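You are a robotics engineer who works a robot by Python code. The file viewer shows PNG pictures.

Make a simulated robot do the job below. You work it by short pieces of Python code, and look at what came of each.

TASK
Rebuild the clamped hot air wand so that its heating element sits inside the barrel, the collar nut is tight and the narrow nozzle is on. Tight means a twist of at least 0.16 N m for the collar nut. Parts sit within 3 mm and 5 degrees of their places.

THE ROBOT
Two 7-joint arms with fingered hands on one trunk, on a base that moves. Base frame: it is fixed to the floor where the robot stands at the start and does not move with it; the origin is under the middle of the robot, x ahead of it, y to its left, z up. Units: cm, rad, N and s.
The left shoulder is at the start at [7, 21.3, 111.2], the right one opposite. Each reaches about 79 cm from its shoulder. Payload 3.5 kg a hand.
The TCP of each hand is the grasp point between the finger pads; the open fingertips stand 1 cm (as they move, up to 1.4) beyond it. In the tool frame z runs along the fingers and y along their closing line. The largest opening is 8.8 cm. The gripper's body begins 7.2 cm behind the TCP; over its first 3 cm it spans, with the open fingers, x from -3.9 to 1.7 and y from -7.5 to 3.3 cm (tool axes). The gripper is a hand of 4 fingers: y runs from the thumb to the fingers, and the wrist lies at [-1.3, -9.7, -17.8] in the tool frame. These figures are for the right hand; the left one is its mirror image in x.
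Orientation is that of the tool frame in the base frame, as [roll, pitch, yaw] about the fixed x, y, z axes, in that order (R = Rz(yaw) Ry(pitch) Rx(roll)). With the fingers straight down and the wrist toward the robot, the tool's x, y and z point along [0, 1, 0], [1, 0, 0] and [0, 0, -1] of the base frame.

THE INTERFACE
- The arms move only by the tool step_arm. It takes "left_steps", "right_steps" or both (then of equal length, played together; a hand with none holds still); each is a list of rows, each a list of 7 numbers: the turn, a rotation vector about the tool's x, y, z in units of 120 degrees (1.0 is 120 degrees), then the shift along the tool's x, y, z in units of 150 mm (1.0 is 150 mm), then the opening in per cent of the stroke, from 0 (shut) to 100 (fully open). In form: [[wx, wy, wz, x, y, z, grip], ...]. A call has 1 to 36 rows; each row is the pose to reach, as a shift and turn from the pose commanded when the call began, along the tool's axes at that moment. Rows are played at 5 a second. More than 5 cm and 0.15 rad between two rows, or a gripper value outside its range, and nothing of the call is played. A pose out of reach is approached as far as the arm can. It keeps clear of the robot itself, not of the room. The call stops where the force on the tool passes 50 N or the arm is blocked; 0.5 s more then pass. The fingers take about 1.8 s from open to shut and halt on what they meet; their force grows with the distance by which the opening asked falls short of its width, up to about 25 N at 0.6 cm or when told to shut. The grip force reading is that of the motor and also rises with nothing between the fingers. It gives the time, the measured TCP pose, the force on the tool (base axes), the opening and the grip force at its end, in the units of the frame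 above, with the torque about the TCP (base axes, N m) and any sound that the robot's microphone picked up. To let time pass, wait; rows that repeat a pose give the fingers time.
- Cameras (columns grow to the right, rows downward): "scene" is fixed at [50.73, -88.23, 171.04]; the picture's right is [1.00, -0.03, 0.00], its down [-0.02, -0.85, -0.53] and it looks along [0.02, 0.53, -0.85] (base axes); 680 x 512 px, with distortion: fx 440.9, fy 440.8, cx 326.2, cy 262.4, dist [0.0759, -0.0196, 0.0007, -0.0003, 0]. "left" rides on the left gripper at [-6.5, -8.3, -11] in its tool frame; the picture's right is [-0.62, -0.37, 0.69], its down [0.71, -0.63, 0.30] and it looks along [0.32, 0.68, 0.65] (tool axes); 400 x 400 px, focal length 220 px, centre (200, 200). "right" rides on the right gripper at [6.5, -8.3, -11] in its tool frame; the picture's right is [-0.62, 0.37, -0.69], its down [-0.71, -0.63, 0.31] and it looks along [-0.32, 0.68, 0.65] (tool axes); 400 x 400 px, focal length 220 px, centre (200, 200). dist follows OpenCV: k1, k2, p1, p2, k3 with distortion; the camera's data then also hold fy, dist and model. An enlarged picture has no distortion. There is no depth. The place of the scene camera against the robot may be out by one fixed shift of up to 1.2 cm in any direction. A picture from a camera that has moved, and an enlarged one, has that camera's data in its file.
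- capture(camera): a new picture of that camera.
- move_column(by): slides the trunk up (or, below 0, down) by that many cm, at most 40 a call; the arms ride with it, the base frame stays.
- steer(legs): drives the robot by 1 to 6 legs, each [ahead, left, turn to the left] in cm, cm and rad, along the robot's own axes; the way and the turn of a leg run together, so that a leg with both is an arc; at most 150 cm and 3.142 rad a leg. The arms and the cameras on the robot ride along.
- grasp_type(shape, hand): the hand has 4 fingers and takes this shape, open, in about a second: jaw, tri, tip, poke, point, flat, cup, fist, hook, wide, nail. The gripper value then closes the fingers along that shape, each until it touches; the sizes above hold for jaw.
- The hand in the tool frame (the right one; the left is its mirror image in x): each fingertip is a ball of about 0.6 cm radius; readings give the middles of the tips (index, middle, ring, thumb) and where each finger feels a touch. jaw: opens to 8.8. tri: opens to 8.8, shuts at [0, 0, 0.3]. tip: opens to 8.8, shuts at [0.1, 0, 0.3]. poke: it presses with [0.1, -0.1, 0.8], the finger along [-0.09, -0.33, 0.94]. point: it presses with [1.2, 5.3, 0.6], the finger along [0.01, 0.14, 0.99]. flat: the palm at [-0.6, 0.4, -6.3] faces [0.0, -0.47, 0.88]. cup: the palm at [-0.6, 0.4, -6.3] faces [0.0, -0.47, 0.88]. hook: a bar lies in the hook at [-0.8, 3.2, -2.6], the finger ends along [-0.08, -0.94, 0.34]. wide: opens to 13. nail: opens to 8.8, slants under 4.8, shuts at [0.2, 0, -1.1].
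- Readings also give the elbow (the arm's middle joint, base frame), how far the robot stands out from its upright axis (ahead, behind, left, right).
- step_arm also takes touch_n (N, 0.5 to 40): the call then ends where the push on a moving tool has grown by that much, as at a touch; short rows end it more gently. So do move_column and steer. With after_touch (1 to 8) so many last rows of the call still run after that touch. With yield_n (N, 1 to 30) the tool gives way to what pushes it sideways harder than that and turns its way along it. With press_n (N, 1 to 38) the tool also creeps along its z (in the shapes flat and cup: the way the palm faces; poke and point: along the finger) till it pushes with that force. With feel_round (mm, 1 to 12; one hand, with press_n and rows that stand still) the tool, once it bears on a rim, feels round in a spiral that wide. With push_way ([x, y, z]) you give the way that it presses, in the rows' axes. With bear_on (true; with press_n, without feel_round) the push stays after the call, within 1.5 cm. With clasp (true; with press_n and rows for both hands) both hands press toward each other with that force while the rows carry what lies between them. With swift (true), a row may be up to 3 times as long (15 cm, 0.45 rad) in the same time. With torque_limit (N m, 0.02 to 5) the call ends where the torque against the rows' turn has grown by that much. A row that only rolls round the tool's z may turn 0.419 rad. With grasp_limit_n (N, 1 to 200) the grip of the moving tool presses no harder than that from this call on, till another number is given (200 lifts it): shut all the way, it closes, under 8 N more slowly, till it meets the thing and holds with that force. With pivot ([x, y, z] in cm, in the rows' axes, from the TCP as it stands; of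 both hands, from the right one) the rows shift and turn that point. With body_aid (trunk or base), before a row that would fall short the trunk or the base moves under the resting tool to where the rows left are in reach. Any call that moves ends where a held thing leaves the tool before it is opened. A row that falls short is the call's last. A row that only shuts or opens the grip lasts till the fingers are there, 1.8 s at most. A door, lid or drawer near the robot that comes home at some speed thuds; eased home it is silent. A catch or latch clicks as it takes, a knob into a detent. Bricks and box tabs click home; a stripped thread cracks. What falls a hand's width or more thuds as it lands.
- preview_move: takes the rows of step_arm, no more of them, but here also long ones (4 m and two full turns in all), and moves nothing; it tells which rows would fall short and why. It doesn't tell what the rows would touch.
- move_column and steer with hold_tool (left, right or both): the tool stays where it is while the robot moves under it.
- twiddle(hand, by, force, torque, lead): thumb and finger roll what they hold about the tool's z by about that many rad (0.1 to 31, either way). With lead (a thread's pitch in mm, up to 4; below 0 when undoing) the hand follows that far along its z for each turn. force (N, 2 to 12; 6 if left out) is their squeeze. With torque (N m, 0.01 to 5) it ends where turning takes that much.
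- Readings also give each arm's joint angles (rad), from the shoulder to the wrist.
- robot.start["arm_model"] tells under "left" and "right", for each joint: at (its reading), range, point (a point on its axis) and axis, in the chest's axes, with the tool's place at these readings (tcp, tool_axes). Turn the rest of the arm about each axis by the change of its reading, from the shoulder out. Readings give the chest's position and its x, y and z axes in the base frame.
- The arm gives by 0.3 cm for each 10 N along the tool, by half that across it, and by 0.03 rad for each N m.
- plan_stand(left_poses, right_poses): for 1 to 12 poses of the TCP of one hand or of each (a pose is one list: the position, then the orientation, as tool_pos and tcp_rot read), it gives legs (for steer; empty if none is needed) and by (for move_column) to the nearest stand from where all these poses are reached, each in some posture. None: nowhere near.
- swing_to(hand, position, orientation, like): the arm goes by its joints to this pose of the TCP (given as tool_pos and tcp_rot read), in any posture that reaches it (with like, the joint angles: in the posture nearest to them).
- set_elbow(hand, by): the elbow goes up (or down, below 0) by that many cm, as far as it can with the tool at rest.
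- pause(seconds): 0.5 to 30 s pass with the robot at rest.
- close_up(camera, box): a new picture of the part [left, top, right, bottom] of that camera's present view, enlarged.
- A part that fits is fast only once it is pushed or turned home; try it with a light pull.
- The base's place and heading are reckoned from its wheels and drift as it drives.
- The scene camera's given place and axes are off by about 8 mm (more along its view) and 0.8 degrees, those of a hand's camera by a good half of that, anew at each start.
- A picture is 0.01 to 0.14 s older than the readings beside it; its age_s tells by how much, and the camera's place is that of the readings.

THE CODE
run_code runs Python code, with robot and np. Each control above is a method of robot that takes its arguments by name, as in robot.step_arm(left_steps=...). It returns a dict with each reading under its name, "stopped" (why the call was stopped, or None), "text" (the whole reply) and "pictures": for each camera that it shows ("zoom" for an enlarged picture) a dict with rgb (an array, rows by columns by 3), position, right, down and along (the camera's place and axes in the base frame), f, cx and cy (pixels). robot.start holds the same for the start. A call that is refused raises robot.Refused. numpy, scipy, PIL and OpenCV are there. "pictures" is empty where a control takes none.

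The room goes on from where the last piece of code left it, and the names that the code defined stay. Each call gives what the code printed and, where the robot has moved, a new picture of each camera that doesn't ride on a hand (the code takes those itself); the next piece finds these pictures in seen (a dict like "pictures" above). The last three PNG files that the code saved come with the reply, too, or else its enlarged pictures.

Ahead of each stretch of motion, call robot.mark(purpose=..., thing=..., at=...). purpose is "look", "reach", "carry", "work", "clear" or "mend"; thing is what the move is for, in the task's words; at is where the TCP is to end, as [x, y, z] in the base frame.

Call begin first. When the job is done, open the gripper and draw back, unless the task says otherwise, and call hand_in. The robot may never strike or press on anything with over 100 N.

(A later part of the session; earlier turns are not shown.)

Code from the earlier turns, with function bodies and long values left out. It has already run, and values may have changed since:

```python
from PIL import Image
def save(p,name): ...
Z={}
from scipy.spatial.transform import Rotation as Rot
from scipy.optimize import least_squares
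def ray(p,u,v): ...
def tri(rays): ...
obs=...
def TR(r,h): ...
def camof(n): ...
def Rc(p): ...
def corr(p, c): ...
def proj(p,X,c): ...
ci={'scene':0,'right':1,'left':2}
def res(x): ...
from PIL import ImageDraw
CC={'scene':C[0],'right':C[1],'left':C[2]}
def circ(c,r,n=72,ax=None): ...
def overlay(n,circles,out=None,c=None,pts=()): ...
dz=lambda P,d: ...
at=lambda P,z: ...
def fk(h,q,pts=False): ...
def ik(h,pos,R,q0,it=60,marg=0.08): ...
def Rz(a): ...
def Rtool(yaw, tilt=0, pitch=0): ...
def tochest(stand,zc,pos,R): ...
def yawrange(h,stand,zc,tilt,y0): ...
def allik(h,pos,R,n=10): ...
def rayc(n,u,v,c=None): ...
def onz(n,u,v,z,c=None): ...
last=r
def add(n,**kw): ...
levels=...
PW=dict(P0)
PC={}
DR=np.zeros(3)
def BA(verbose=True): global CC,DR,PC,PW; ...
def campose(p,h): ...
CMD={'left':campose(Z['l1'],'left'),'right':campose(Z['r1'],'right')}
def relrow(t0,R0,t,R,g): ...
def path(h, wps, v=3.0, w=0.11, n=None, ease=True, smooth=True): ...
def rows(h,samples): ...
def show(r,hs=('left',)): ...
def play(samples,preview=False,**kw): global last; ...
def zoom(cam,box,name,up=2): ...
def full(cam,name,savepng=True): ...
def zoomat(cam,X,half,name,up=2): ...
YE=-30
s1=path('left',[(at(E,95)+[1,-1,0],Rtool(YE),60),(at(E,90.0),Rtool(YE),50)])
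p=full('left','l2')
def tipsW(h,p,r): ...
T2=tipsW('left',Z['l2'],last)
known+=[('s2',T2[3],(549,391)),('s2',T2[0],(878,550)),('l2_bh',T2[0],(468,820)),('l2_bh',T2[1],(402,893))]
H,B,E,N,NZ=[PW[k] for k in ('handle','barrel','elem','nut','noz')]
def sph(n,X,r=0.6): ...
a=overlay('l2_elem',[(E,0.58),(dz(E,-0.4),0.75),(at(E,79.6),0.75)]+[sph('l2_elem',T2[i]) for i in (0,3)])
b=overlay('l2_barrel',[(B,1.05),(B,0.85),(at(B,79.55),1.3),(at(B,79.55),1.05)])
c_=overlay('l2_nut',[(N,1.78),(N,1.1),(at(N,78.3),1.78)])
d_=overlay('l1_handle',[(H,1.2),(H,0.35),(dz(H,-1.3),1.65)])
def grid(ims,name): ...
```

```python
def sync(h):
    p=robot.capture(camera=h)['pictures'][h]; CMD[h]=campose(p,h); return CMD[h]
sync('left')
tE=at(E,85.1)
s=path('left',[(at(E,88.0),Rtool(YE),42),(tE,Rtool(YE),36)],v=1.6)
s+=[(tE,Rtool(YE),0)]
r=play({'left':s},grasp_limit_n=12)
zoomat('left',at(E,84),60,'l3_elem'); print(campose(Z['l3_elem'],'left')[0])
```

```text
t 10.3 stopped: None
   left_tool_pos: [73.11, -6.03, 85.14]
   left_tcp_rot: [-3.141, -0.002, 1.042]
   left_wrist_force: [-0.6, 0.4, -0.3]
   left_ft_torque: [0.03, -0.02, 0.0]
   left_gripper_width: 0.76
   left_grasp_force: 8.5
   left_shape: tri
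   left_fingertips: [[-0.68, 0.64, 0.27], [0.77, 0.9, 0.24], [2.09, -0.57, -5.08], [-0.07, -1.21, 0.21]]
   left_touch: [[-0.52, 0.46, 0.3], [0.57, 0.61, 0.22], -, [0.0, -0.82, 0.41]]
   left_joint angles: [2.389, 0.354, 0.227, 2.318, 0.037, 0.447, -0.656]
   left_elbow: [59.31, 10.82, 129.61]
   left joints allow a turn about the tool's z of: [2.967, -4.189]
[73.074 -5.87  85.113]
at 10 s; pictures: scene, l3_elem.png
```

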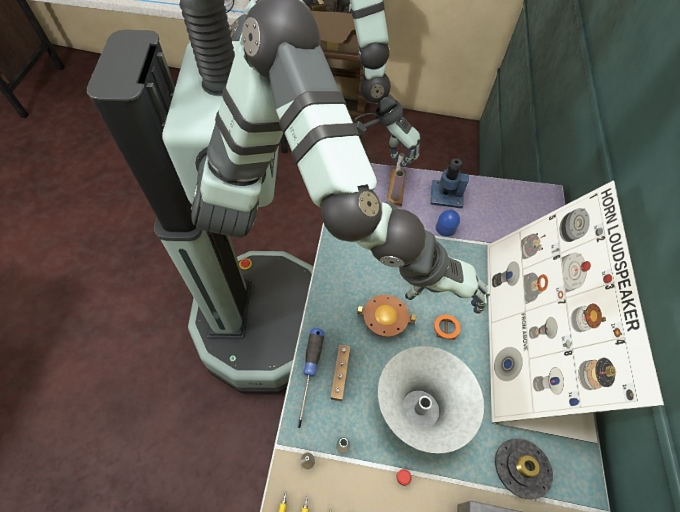

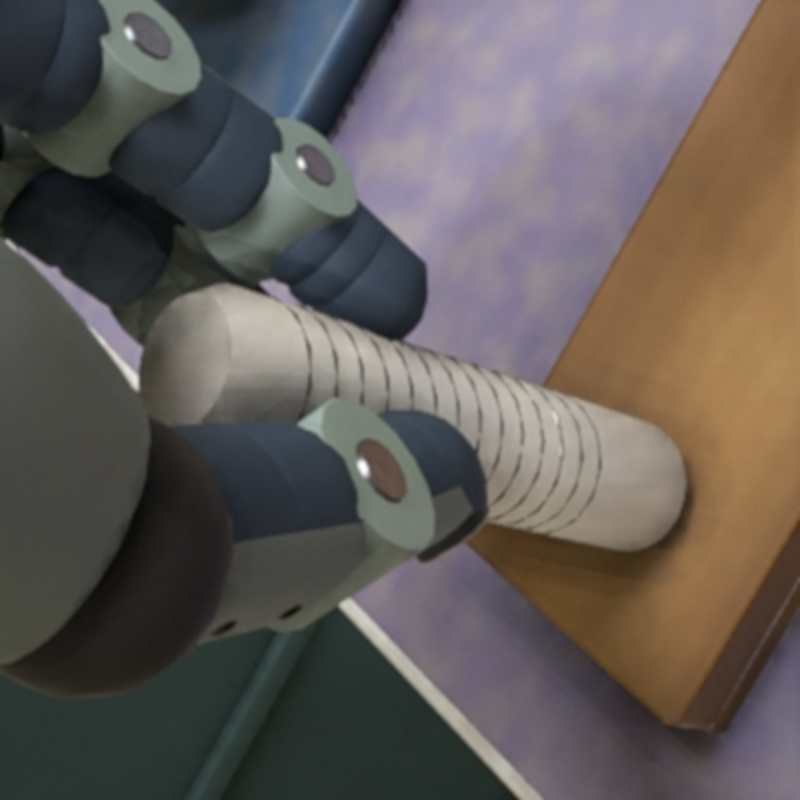

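```python
robot.mark(purpose='carry',thing='heating element',at=list(at(H,96.0)))
t0=CMD['left'][0].copy()
s=[(dz(t0,d),Rtool(YE),0) for d in (0.3,0.8,1.5,2.4,3.4,4.4)]
r=play({'left':s})
zoomat('left',at(E,87.5),60,'l4_elem'); print(campose(Z['l4_elem'],'left')[0]); zoomat('scene',at(E,87),32,'s4')
```

```text
t 12.0 stopped: None
   left_tool_pos: [73.01, -5.86, 89.48]
   left_tcp_rot: [-3.141, 0.0, 1.042]
   left_wrist_force: [-0.7, -0.1, 0.1]
   left_ft_torque: [0.03, 0.0, -0.02]
   left_gripper_width: 0.76
   left_grasp_force: 8.5
   left_shape: tri
   left_fingertips: [[-0.68, 0.64, 0.27], [0.77, 0.9, 0.24], [2.05, -0.36, -5.51], [-0.09, -1.26, 0.3]]
   left_touch: [[-0.47, 0.37, 0.3], [0.66, 0.59, 0.3], -, [0.11, -0.82, 0.34]]
   left_joint angles: [2.559, 0.358, 0.223, 2.353, 0.077, 0.323, -0.597]
   left_elbow: [55.7, 11.67, 132.76]
   left joints allow a turn about the tool's z of: [2.967, -1.222]
[73.156 -5.735 89.421]
at 12 s; pictures: scene, l4_elem.png, s4.png
```

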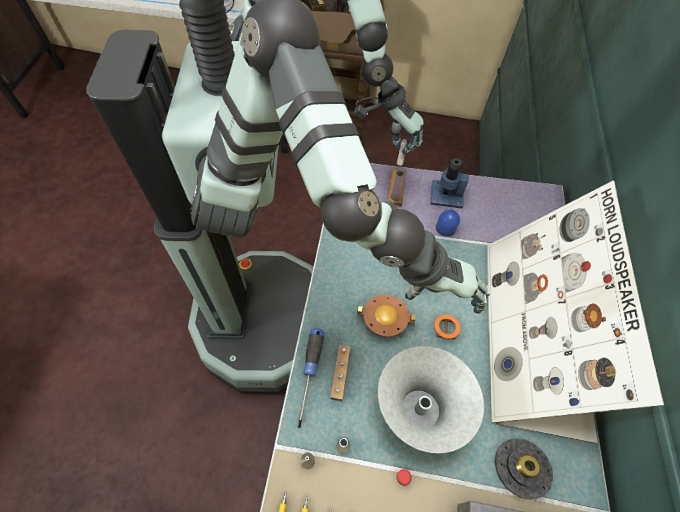

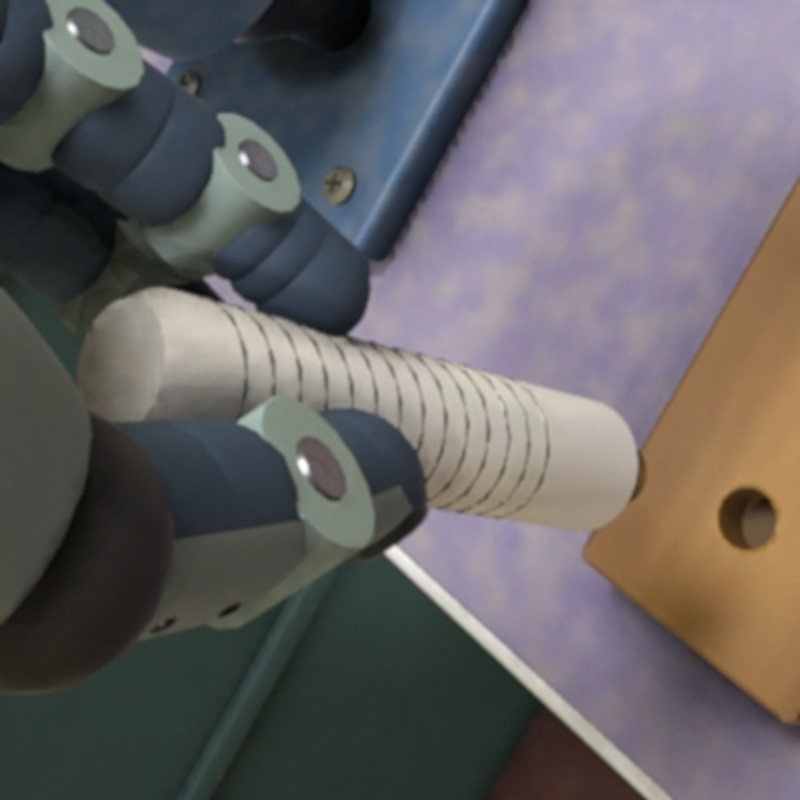

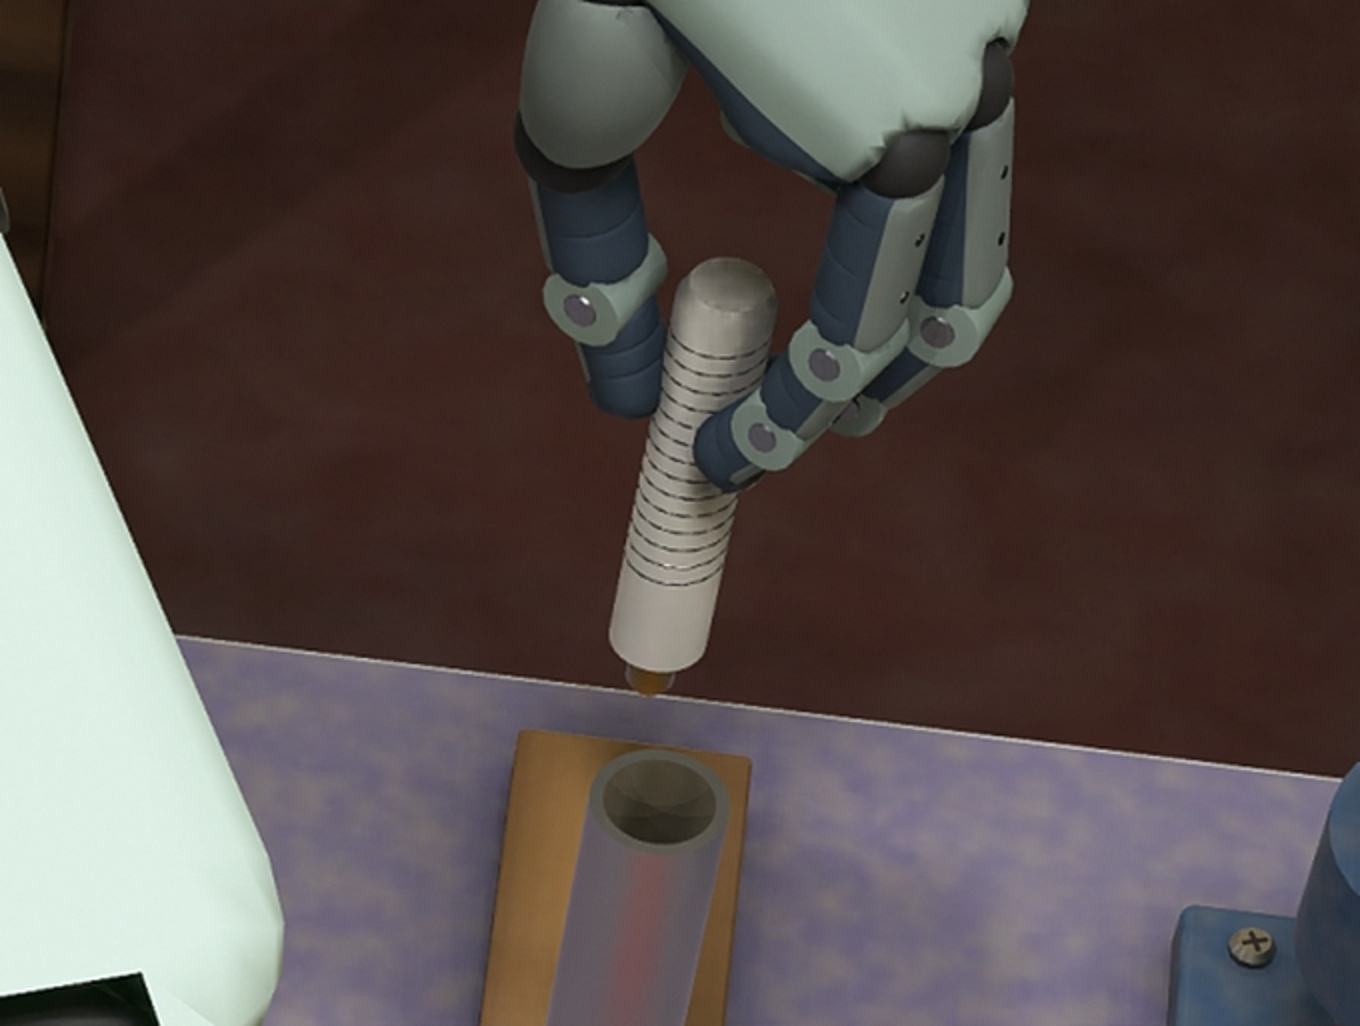

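```python
from scipy.ndimage import map_coordinates, gaussian_filter
def camc(n):
    c=CC[camof(n)]; return c if n[0]=='s' else c+PC.get((camof(n),Z[n]['pose']),0)
def modelpts(n,P,a,feats):
    # P: top centre, a: unit axis pointing down; returns 3d points and neighbours (for tangents)
    o,_=corr(Z[n],camc(n)); out=[];tan=[]
    for f in feats:
        if f[0]=='c':
            _,d,r,part=f[:4]; c=P+a*d; v=o-c; v=v-a*(v@a); v/=np.linalg.norm(v); w=np.cross(a,v)
            lim={'full':(-180,170),'near':(-75,75),'far':(105,255)}[part] if isinstance(part,str) else part
            for th in np.radians(np.linspace(*lim,int((lim[1]-lim[0])/10)+1)):
                out.append(c+r*(v*np.cos(th)+w*np.sin(th))); tan.append(-v*np.sin(th)+w*np.cos(th))
        else:
            _,d1,d2,r=f[:4]; sides=f[4] if len(f)>4 else (-1,1)
            for d in np.linspace(d1,d2,max(3,int((d2-d1)*4))):
                c=P+a*d; v=o-c; v=v-a*(v@a); D=np.linalg.norm(v); v/=D; w=np.cross(a,v); cs=r/D
                for sg in sides: out.append(c+r*(v*cs+sg*w*np.sqrt(1-cs*cs))); tan.append(a)
    return np.array(out),np.array(tan)
def axis_of(x): 
    a=np.array([x[0],x[1],-1.]); return a/np.linalg.norm(a)
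def fitbody(views,P,tilt=(0,0),extra=(),prior=None,ranges=(8,5,3),out='ov.png'):
    # views: {name: function(extra)->feats}
    x=np.r_[P,tilt,extra].astype(float); x00=x.copy()
    IM={n:gaussian_filter(np.asarray(Z[n]['rgb'],float),(0.7,0.7,0)) for n in views}
    def pj(n,X):
        up=Z[n].get('up',1); return (proj(Z[n],X,camc(n))+0.5)/up-0.5
    for rg in ranges:
        T={}
        for n,ff in views.items():
            X,tn=modelpts(n,x[:3],axis_of(x[3:5]),ff(x[5:])); uv=pj(n,X); t2=pj(n,X+0.01*tn)-uv; t2/=np.linalg.norm(t2,axis=1)[:,None]; nr=np.c_[-t2[:,1],t2[:,0]]
            ss=np.arange(-rg,rg+0.01,0.25); Q=uv[:,None]+ss[None,:,None]*nr[:,None]
            def smp(Q): return np.stack([map_coordinates(IM[n][...,c],[Q[...,1],Q[...,0]],order=1,mode='nearest') for c in range(3)],-1)
            g=np.linalg.norm(sum(smp(Q+0.7*nr[:,None]+k*t2[:,None])-smp(Q-0.7*nr[:,None]+k*t2[:,None]) for k in(-1.5,0,1.5))/3,axis=-1)
            j=(g*np.exp(-0.5*(ss/(rg*0.9))**2)).argmax(1); gm=g[np.arange(len(j)),j]
            T[n]=(Q[np.arange(len(j)),j],nr,(gm>4)&(j>0)&(j<len(ss)-1))
        def res(y):
            r=[]
            for n,ff in views.items():
                uv=pj(n,modelpts(n,y[:3],axis_of(y[3:5]),ff(y[5:]))[0]); q,nr,ok=T[n]; r+=list((((uv-q)*nr).sum(1)/0.6)[ok])
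            if prior is not None: r+=list((y-x00)/np.array(prior))
            return np.array(r)
        s=least_squares(res,x,loss='cauchy',x_scale='jac'); x=s.x
    ims=[]
    for n,ff in views.items():
        p=Z[n]; up=p['up']; im=Image.fromarray(np.asarray(p['rgb']).astype(np.uint8)); im=im.resize((im.width*up,im.height*up),Image.BICUBIC); d=ImageDraw.Draw(im)
        uv=proj(p,modelpts(n,x[:3],axis_of(x[3:5]),ff(x[5:]))[0],camc(n))
        for q in uv: d.ellipse([q[0]-1.5,q[1]-1.5,q[0]+1.5,q[1]+1.5],fill=(0,255,0))
        c=uv.mean(0); l=int(np.clip(c[0]-400,0,im.width-800)); t=int(np.clip(c[1]-400,0,im.height-800)); ims.append(im.crop((l,t,l+800,t+800)))
    if out: grid(ims,out)
    print('P',x[:3],'tilt deg',np.degrees(x[3:5]),'extra',x[5:],'median res px',np.median(np.abs(s.fun))*0.6)
    return x[:3],axis_of(x[3:5]),x[5:]
top=tri([rayc('l4_elem',121,358),rayc('s4',728,284)]); bot=tri([rayc('l4_elem',585,466),rayc('s4',658,636)]); print(top,bot)
a0=bot[0]-top[0]; a0/=-a0[2]
Pe,ae,ex=fitbody({'l4_elem':lambda e:[('c',0,e[2],(-90,90)),('s',3.8,7.0,e[0]),('s',0.6,1.6,e[0]),('c',e[1],e[0],'near')],
 's4':lambda e:[('c',0,e[2],'full'),('s',3.8,7.0,e[0]),('s',0.6,1.6,e[0]),('c',e[1],e[0],'near'),('c',e[3],0.36,'near')]},top[0],a0[:2],[0.77,7.3,0.63,8.3])
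```

```text
(array([73.242, -5.508, 91.281]), [0.03, 0.03]) (array([73.105, -5.841, 83.879]), [0.02, 0.02])
P [73.253 -5.522 91.252] tilt deg [-1.046 -2.43 ] extra [0.793 7.385 0.631 8.342] median res px 0.28422998814619643
at 12 s; pictures: ov.png
```

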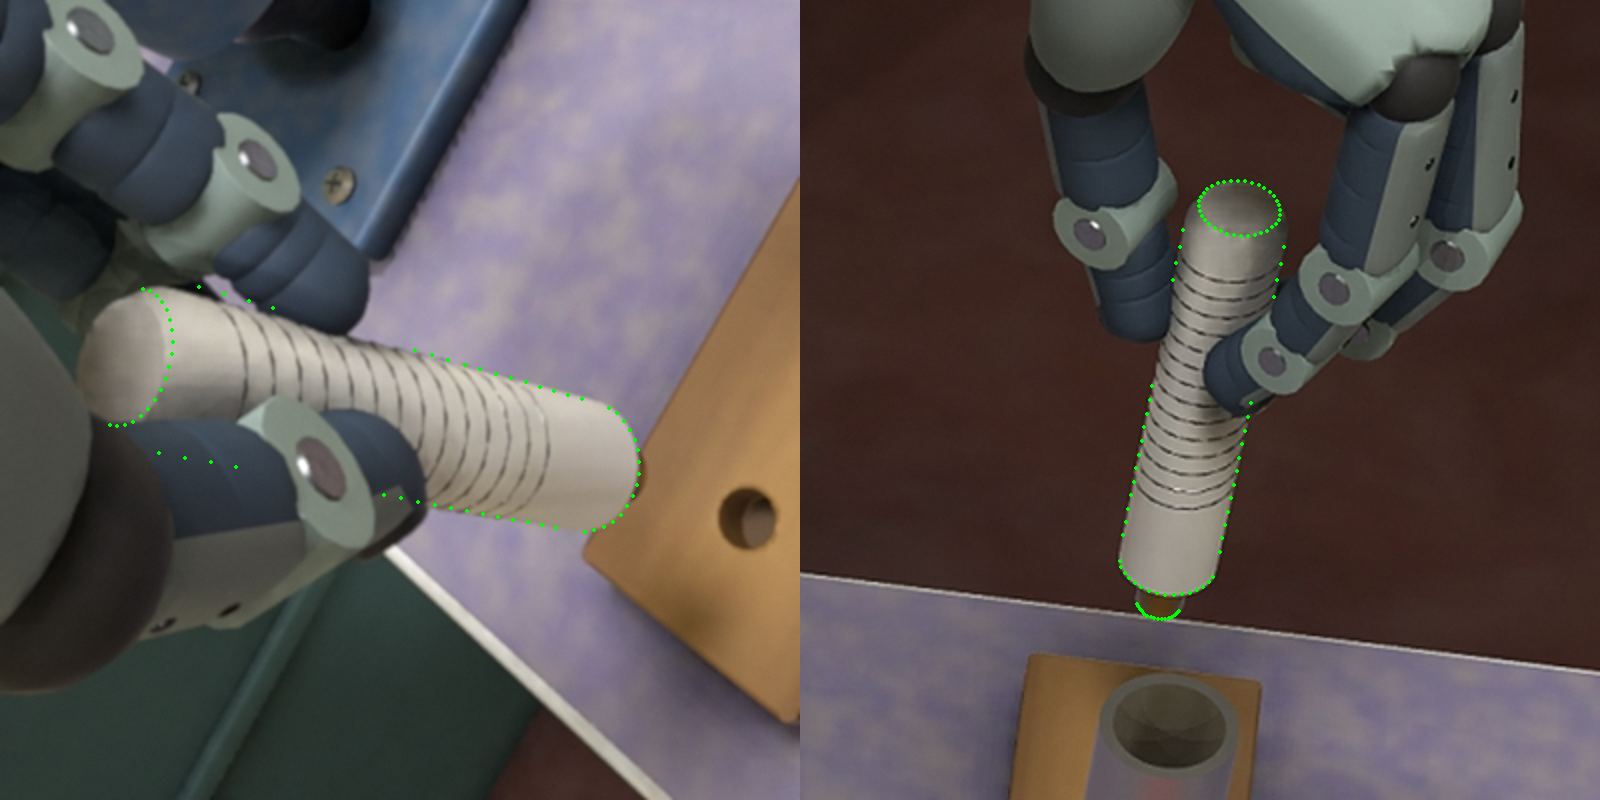

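```python
def inhand(h,n,P,a):
    t,R=campose(Z[n],h); return R.T@(P-t),R.T@a
def poseFor(ph,ah,target,Rnom):
    # tool pose that puts hand point ph at target and hand axis ah straight down
    a=Rnom@ah; ax=np.cross(a,[0,0,-1.]); ang=np.arcsin(np.linalg.norm(ax)); R=Rot.from_rotvec(ax/max(np.linalg.norm(ax),1e-9)*ang).as_matrix()@Rnom
    return np.array(target)-R@ph,R
ph,ah=inhand('left','l4_elem',Pe+ae*8.45,ae); print(ph,ah)
sync('left')
tH,RH=poseFor(ph,ah,dz(H,0.7),Rtool(YE)); print(tH)
t0=CMD['left'][0]
s=path('left',[(at(t0,96.5)+[1.5,-0.7,0],Rtool(YE),0),(dz(tH,2.5)+[-4,2,0],RH,0),(dz(tH,1.8),RH,0),(tH,RH,0)],v=2.4)
print(len(s))
r=play({'left':s})
zoomat('left',dz(H,3.0),66,'l5'); print(campose(Z['l5'],'left')[0]); zoomat('scene',dz(H,3),32,'s5')
```

```text
[-0.148  0.018  6.611] [-0.045  0.005  0.999]
[ 84.97  -12.48   97.721]
13
t 15.1 stopped: None
   left_tool_pos: [84.8, -12.81, 97.72]
   left_tcp_rot: [-3.141, -0.045, 1.05]
   left_wrist_force: [-0.8, -0.5, -0.4]
   left_ft_torque: [-0.01, 0.01, 0.0]
   left_gripper_width: 0.57
   left_grasp_force: 8.4
   left_shape: tri
   left_fingertips: [[-0.68, 0.64, 0.27], [0.58, 0.9, 0.37], [2.05, -0.36, -5.51], [-0.09, -1.26, 0.3]]
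   left_touch: [[-0.41, 0.37, 0.24], [0.58, 0.7, 0.42], -, [0.09, -0.91, 0.32]]
   left_joint angles: [2.548, 0.11, 0.382, 1.834, 0.155, -0.124, -0.384]
   left_elbow: [56.32, 3.81, 134.05]
   left joints allow a turn about the tool's z of: [2.269, -1.047]
[ 84.801 -12.661  97.677]
at 15 s; pictures: scene, l5.png, s5.png
```

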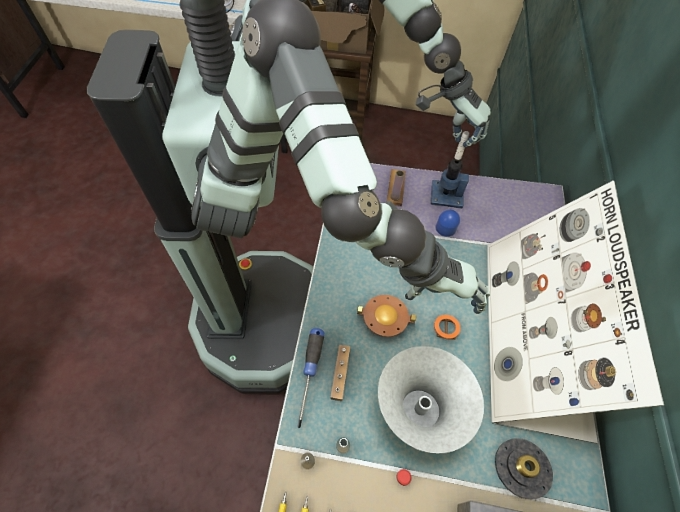

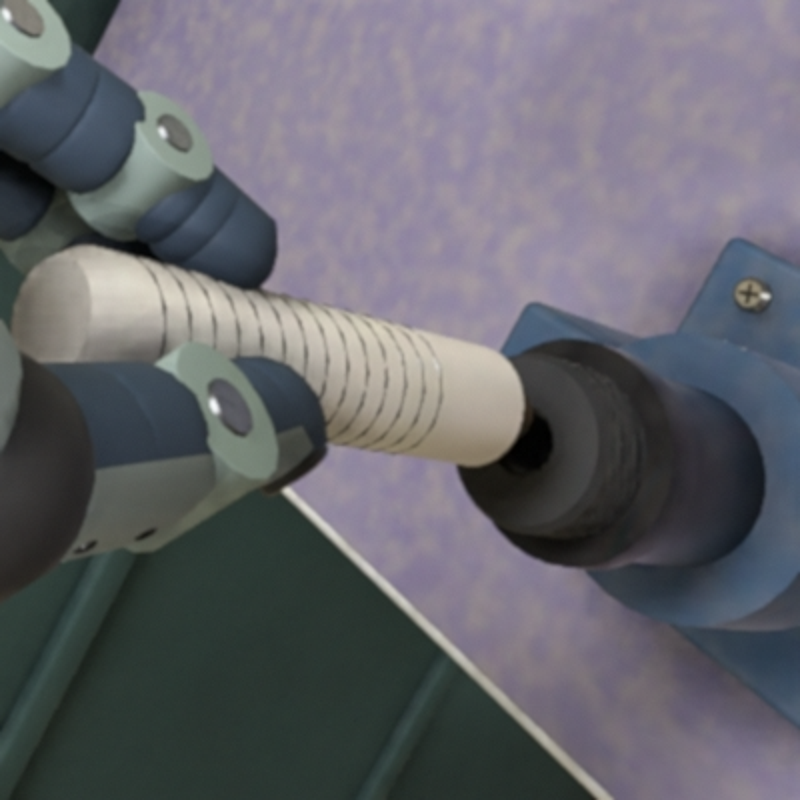

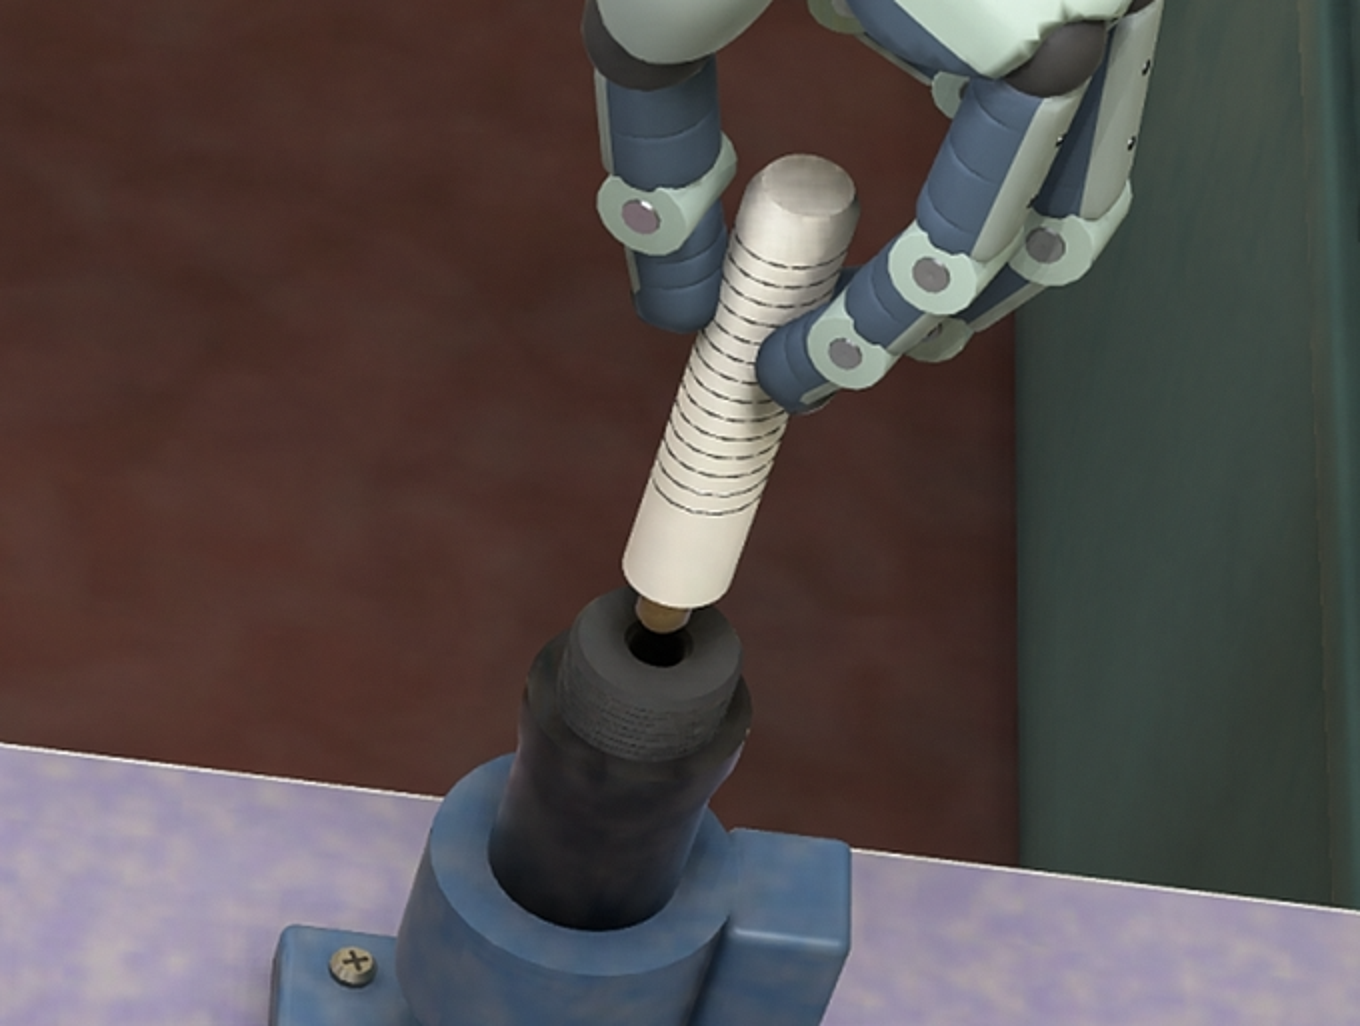

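```python
t,R=campose(Z['l5'],'left'); a=R@ah; P=t+R@ph-a*8.45
Pe,ae,ex=fitbody({'l5':lambda e:[('c',0,0.63,(-90,90)),('s',4.3,7.0,e[0]),('c',e[1],e[0],'near')],
 's5':lambda e:[('c',0,0.63,'full'),('s',3.8,7.0,e[0]),('s',0.6,1.6,e[0]),('c',e[1],e[0],'near'),('s',7.9,8.2,0.36)]},P,a[:2],[0.79,7.38],out='ov1.png')
Ph,_,ex=fitbody({'l5':lambda e:[('c',0,e[0],(-100,100)),('c',0,e[1],(-70,70)),('c',e[3],e[2],(-110,-70)),('c',e[3],e[2],(70,110))],
 's5':lambda e:[('c',0,e[0],(-130,130)),('c',0,e[1],(-110,110)),('c',e[3],e[2],(-120,-80)),('c',e[3],e[2],(80,120))]},H,(0,0),[1.2,0.45,1.65,1.3],prior=[1,1,1,1e-4,1e-4,.1,.1,.1,.2],ranges=(5,4,3),out='ov2.png')
print('pin',Pe+ae*8.45,'socket',Ph,H)
```

```text
P [ 84.952 -12.376  99.444] tilt deg [-0.518 -1.217] extra [0.803 7.335] median res px 0.261397553516938
P [ 85.163 -12.166  90.22 ] tilt deg [ 0. -0.] extra [1.217 0.51  1.691 1.212] median res px 0.23458680671169607
pin [ 84.875 -12.555  90.997] socket [ 85.163 -12.166  90.22 ] [ 85.033 -12.344  90.41 ]
at 15 s; pictures: ov1.png, ov2.png
```

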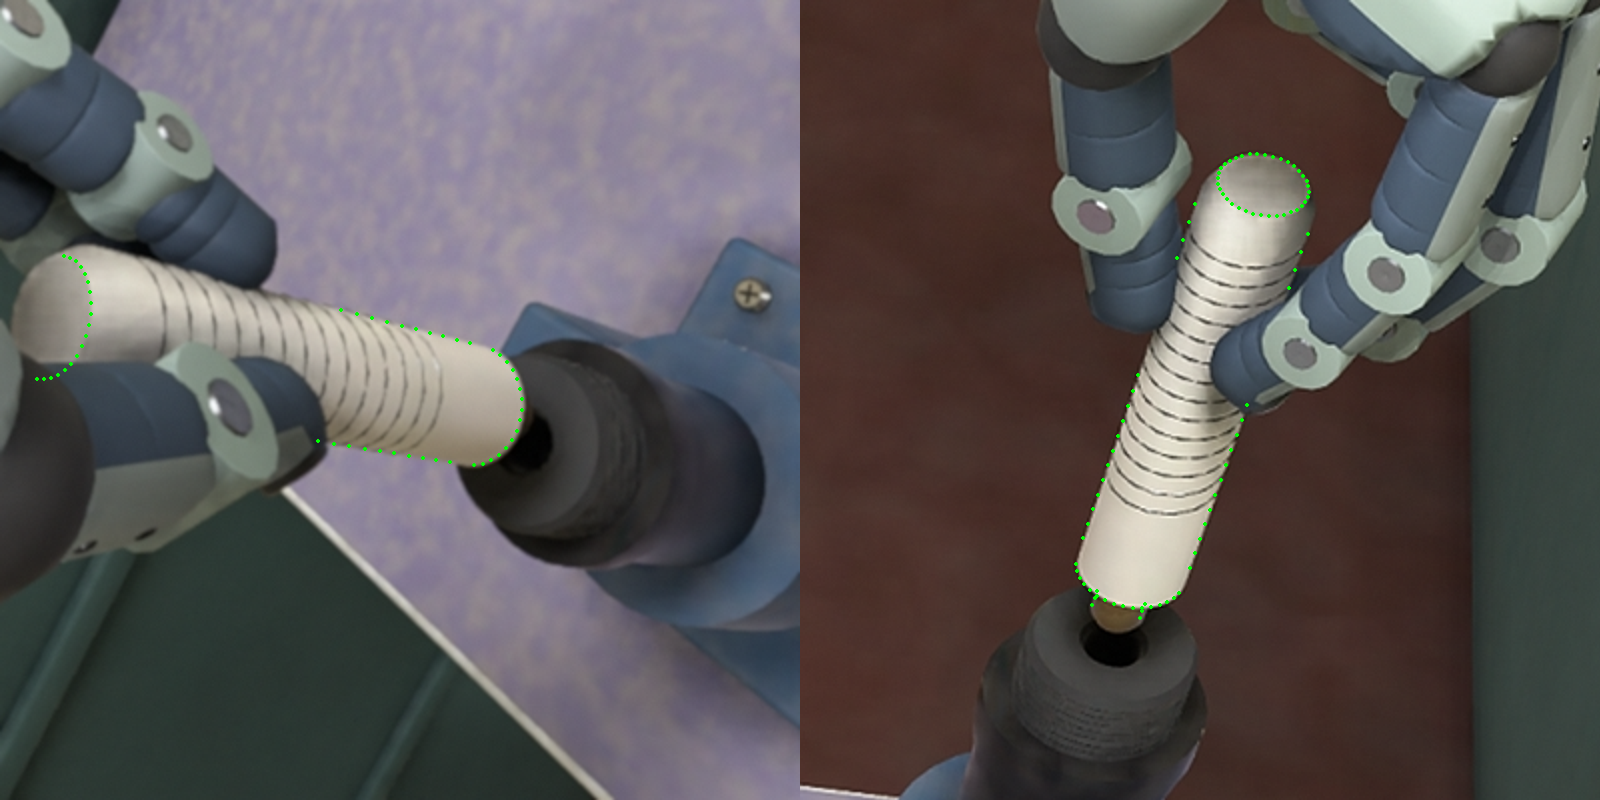

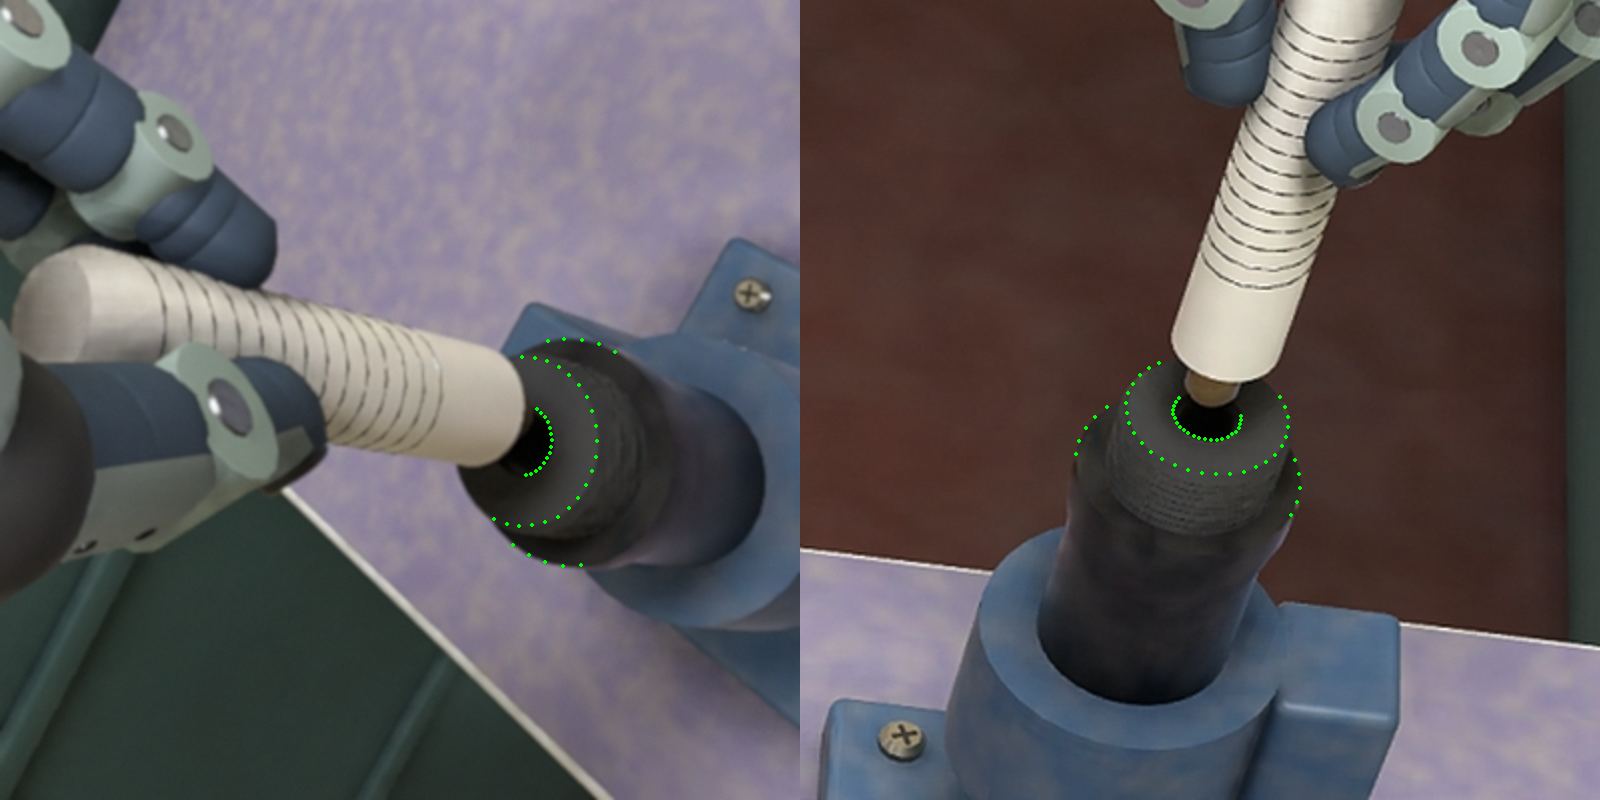

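```python
import inspect
def BA(verbose=True,show=('handle','barrel','elem','nut','noz')):
    global CC,PW,PC,DR
    from scipy.sparse import lil_matrix
    names=list(obs)
    keys=sorted({(camof(n),Z[n]['pose']) for k in obs for n,_,_ in obs[k] if n[0]!='s'})
    X0=np.array([PW[k] if k in PW else tri([rayc(n,u,v) for n,u,v in obs[k]])[0] for k in names])
    nk=len(keys); byimg={}
    for i,k in enumerate(names):
        for n,u,v in obs[k]: byimg.setdefault(n,[]).append((i,u,v))
    byimg={n:(np.array([q[0] for q in v]),np.array([q[1:] for q in v],float)) for n,v in byimg.items()}
    def unpack(x): return x[:18].reshape(3,6),x[18:21],x[21:21+6*nk].reshape(nk,6),x[21+6*nk:].reshape(-1,3)
    O=np.array([60,-20,0.])
    def res(x,det=False):
        C,D,Pc,X=unpack(x); r=[]; lab=[]; Q=Rz(D[2])
        for n,(I,UV) in byimg.items():
            c=C[0] if n[0]=='s' else C[ci[camof(n)]]+Pc[keys.index((camof(n),Z[n]['pose']))]
            P=X[I]
            if n[0]!='s' and Z[n]['pose']==0: P=(P-O-[D[0],D[1],0])@Q+O
            e=np.atleast_2d(proj(Z[n],P,c))-UV; r+=list(e.ravel()/1.5)
            if det: lab+=[(names[i],n,q) for i,q in zip(I,e)]
        for n,P,uv in known:
            if n[0]=='s':
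                Pp=Q@(P-O)+O+[D[0],D[1],0] if Z[n]['pose']==0 else P
                e=proj(Z[n],Pp,C[0])-uv; r+=list(e/7)
            else: e=proj(Z[n],P,C[ci[camof(n)]])-uv; r+=list(e/(0.07*Z[n]['f']*Z[n]['up']/17))
            lab.append(('tip',n,e))
        r+=list(C[0,:3]/0.01)+list(C[0,3:]/0.9)+list(C[1,:3]/0.006)+list(C[1,3:]/0.35)+list(C[2,:3]/0.006)+list(C[2,3:]/0.35)
        r+=list(D/[0.5,0.5,0.01])+list((Pc/([0.002]*3+[0.08]*3)).ravel())
        g_=lambda k:X[names.index(k)]
        for g in levels:
            m=np.mean([g_(k)[2] for k in g]); r+=[(g_(k)[2]-m)/0.04 for k in g]
        return lab if det else np.array(r)
    x0=np.r_[np.array([CC['scene'],CC['right'],CC['left']]).ravel(),DR,np.array([PC.get(k,np.zeros(6)) for k in keys]).ravel(),X0.ravel()]
    s=least_squares(res,x0,method='lm',max_nfev=2500)
    C,D,Pc,X=unpack(s.x); CC={'scene':C[0],'right':C[1],'left':C[2]}; DR=D; PW=dict(zip(names,X)); PC=dict(zip(keys,Pc))
    cov=np.linalg.inv(s.jac.T@s.jac); sd=unpack(np.sqrt(np.diag(cov)))
    if verbose:
        print('cost',s.cost,'drift',D); print(C)
        for k in show: print(k,PW[k],sd[3][names.index(k)])
        print('big:',[(k,n,e.round(1).tolist()) for k,n,e in res(s.x,True) if np.abs(e).max()>4])
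for n in ('l5','s5'): add(n,handle=proj(Z[n],Ph,camc(n)))
add('l5',scr2=(750,294)); add('s5',scr3=(353,963),e5top=(808,185)); add('l5',e5top=(52,315))
add('l4_elem',scr3=(335,184),e4top=(121,358),e4bot=(585,466)); add('s4',scr3=(1254,942),e4top=(728,284),e4bot=(658,636),barrel=(659,801))
BA(); print(PC)
def fitElem(ln,sn,P,a,out='ov1.png'):
    return fitbody({ln:lambda e:[('c',0,0.63,(-90,90)),('s',4.3,7.0,e[0]),('c',e[1],e[0],'near')],
 sn:lambda e:[('c',0,0.63,'full'),('s',3.8,7.0,e[0]),('s',0.6,1.6,e[0]),('c',e[1],e[0],'near')]},P,a[:2],[0.79,7.38],out=out)
Pe,ae,ex=fitElem('l5','s5',PW['e5top'],np.array([0,0,-1.]))
print('pin',Pe+ae*8.45,'socket',PW['handle'])
```

```text
cost 55.884413591505705 drift [-0.359  0.078 -0.003]
[[-0.011  0.003  0.01   0.049  0.101  1.247]
 [ 0.004  0.001 -0.004 -0.051 -0.345 -0.346]
 [ 0.003  0.005 -0.001  0.117  0.619  0.464]]
handle [ 85.107 -12.243  90.326] [0.062 0.06  0.077]
barrel [ 71.611 -13.227  88.092] [0.055 0.062 0.075]
elem [73.189 -5.822 86.807] [0.061 0.067 0.081]
nut [ 69.744 -22.381  79.961] [0.096 0.07  0.122]
noz [ 47.511 -75.817  82.154] [0.165 0.147 0.144]
big: [('elem', 'l_rack', [-4.3, -0.1]), ('tip', 's_rhand', [-6.2, -7.0]), ('tip', 's_lhand', [4.7, -11.3]), ('tip', 'r_q2', [4.2, -2.8]), ('tip', 's1_lhand', [9.1, 0.2]), ('tip', 's2', [5.4, 1.7]), ('tip', 'l2_bh', [4.8, 6.2]), ('tip', 'l2_bh', [5.1, 3.3])]
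{('left', 0): array([ 0.001, -0.001,  0.001, -0.137,  0.   , -0.054]), ('left', 1): array([ 0.001,  0.   , -0.   , -0.05 , -0.086,  0.057]), ('left', 2): array([-0.001, -0.001, -0.001,  0.003,  0.047, -0.023]), ('left', 4): array([ 0.   ,  0.   ,  0.   ,  0.02 , -0.022,  0.079]), ('left', 5): array([ 0.001,  0.   , -0.001, -0.017, -0.087, -0.035]), ('right', 0): array([-0.   , -0.   , -0.   , -0.055,  0.018, -0.002]), ('right', 1): array([ 0.   , -0.   , -0.   , -0.014,  0.001, -0.011])}
P [ 84.908 -12.437  99.515] tilt deg [-0.485 -1.213] extra [0.8   7.321] median res px 0.2409211473288461
pin [ 84.836 -12.616  91.067] socket [ 85.107 -12.243  90.326]
at 15 s; pictures: ov1.png
```

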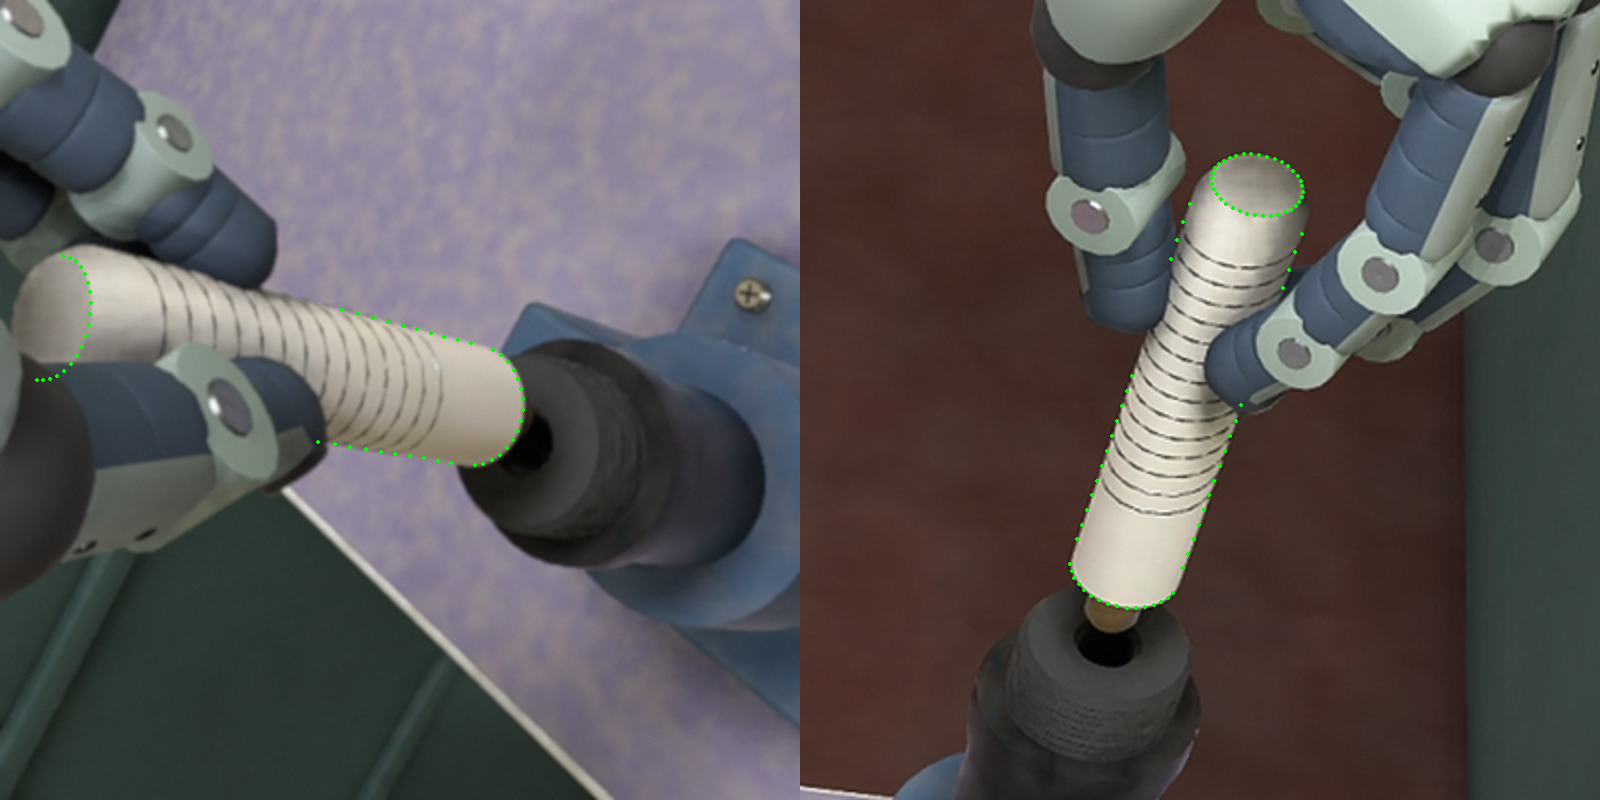

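```python
H,B,E,N,NZ=[PW[k] for k in ('handle','barrel','elem','nut','noz')]
def inhandC(h,P,a):
    t,R=CMD[h]; return R.T@(P-t),R.T@a
ph,ah=inhandC('left',Pe+ae*8.45,ae)
tH,RH=poseFor(ph,ah,H,CMD['left'][1]); print(tH,CMD['left'][0])
s=[(dz(tH,d),RH,0) for d in (0.55,0.4,0.2,0.0,-0.2,-0.4,-0.6,-0.8,-1.0,-1.2,-1.4)]
robot.mark(purpose='carry',thing='heating element',at=list(dz(tH,-1.1)))
r=play({'left':s},touch_n=4)
zoomat('left',dz(H,3.0),66,'l6'); print(campose(Z['l6'],'left')[0]); zoomat('scene',dz(H,3),32,'s6')
```

```text
[ 85.185 -12.248  96.981] [ 84.97  -12.48   97.721]
t 17.8 stopped: None
   left_tool_pos: [85.02, -12.56, 95.85]
   left_tcp_rot: [-3.134, -0.072, 1.05]
   left_wrist_force: [0.0, 0.3, 2.6]
   left_ft_torque: [-0.01, 0.07, -0.02]
   left_gripper_width: 0.6
   left_grasp_force: 9.2
   left_shape: tri
   left_fingertips: [[-0.8, 0.69, 0.32], [0.55, 0.84, 0.26], [2.05, -0.36, -5.51], [-0.09, -1.27, 0.33]]
   left_touch: [[-0.51, 0.49, 0.33], [0.55, 0.55, 0.31], -, [0.0, -0.93, 0.17]]
   left_joint angles: [2.506, 0.086, 0.37, 1.831, 0.159, -0.077, -0.393]
   left_elbow: [57.24, 3.02, 133.5]
   left joints allow a turn about the tool's z of: [2.269, -1.047]
[ 85.126 -12.535  95.789]
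at 18 s; pictures: scene, l6.png, s6.png
```

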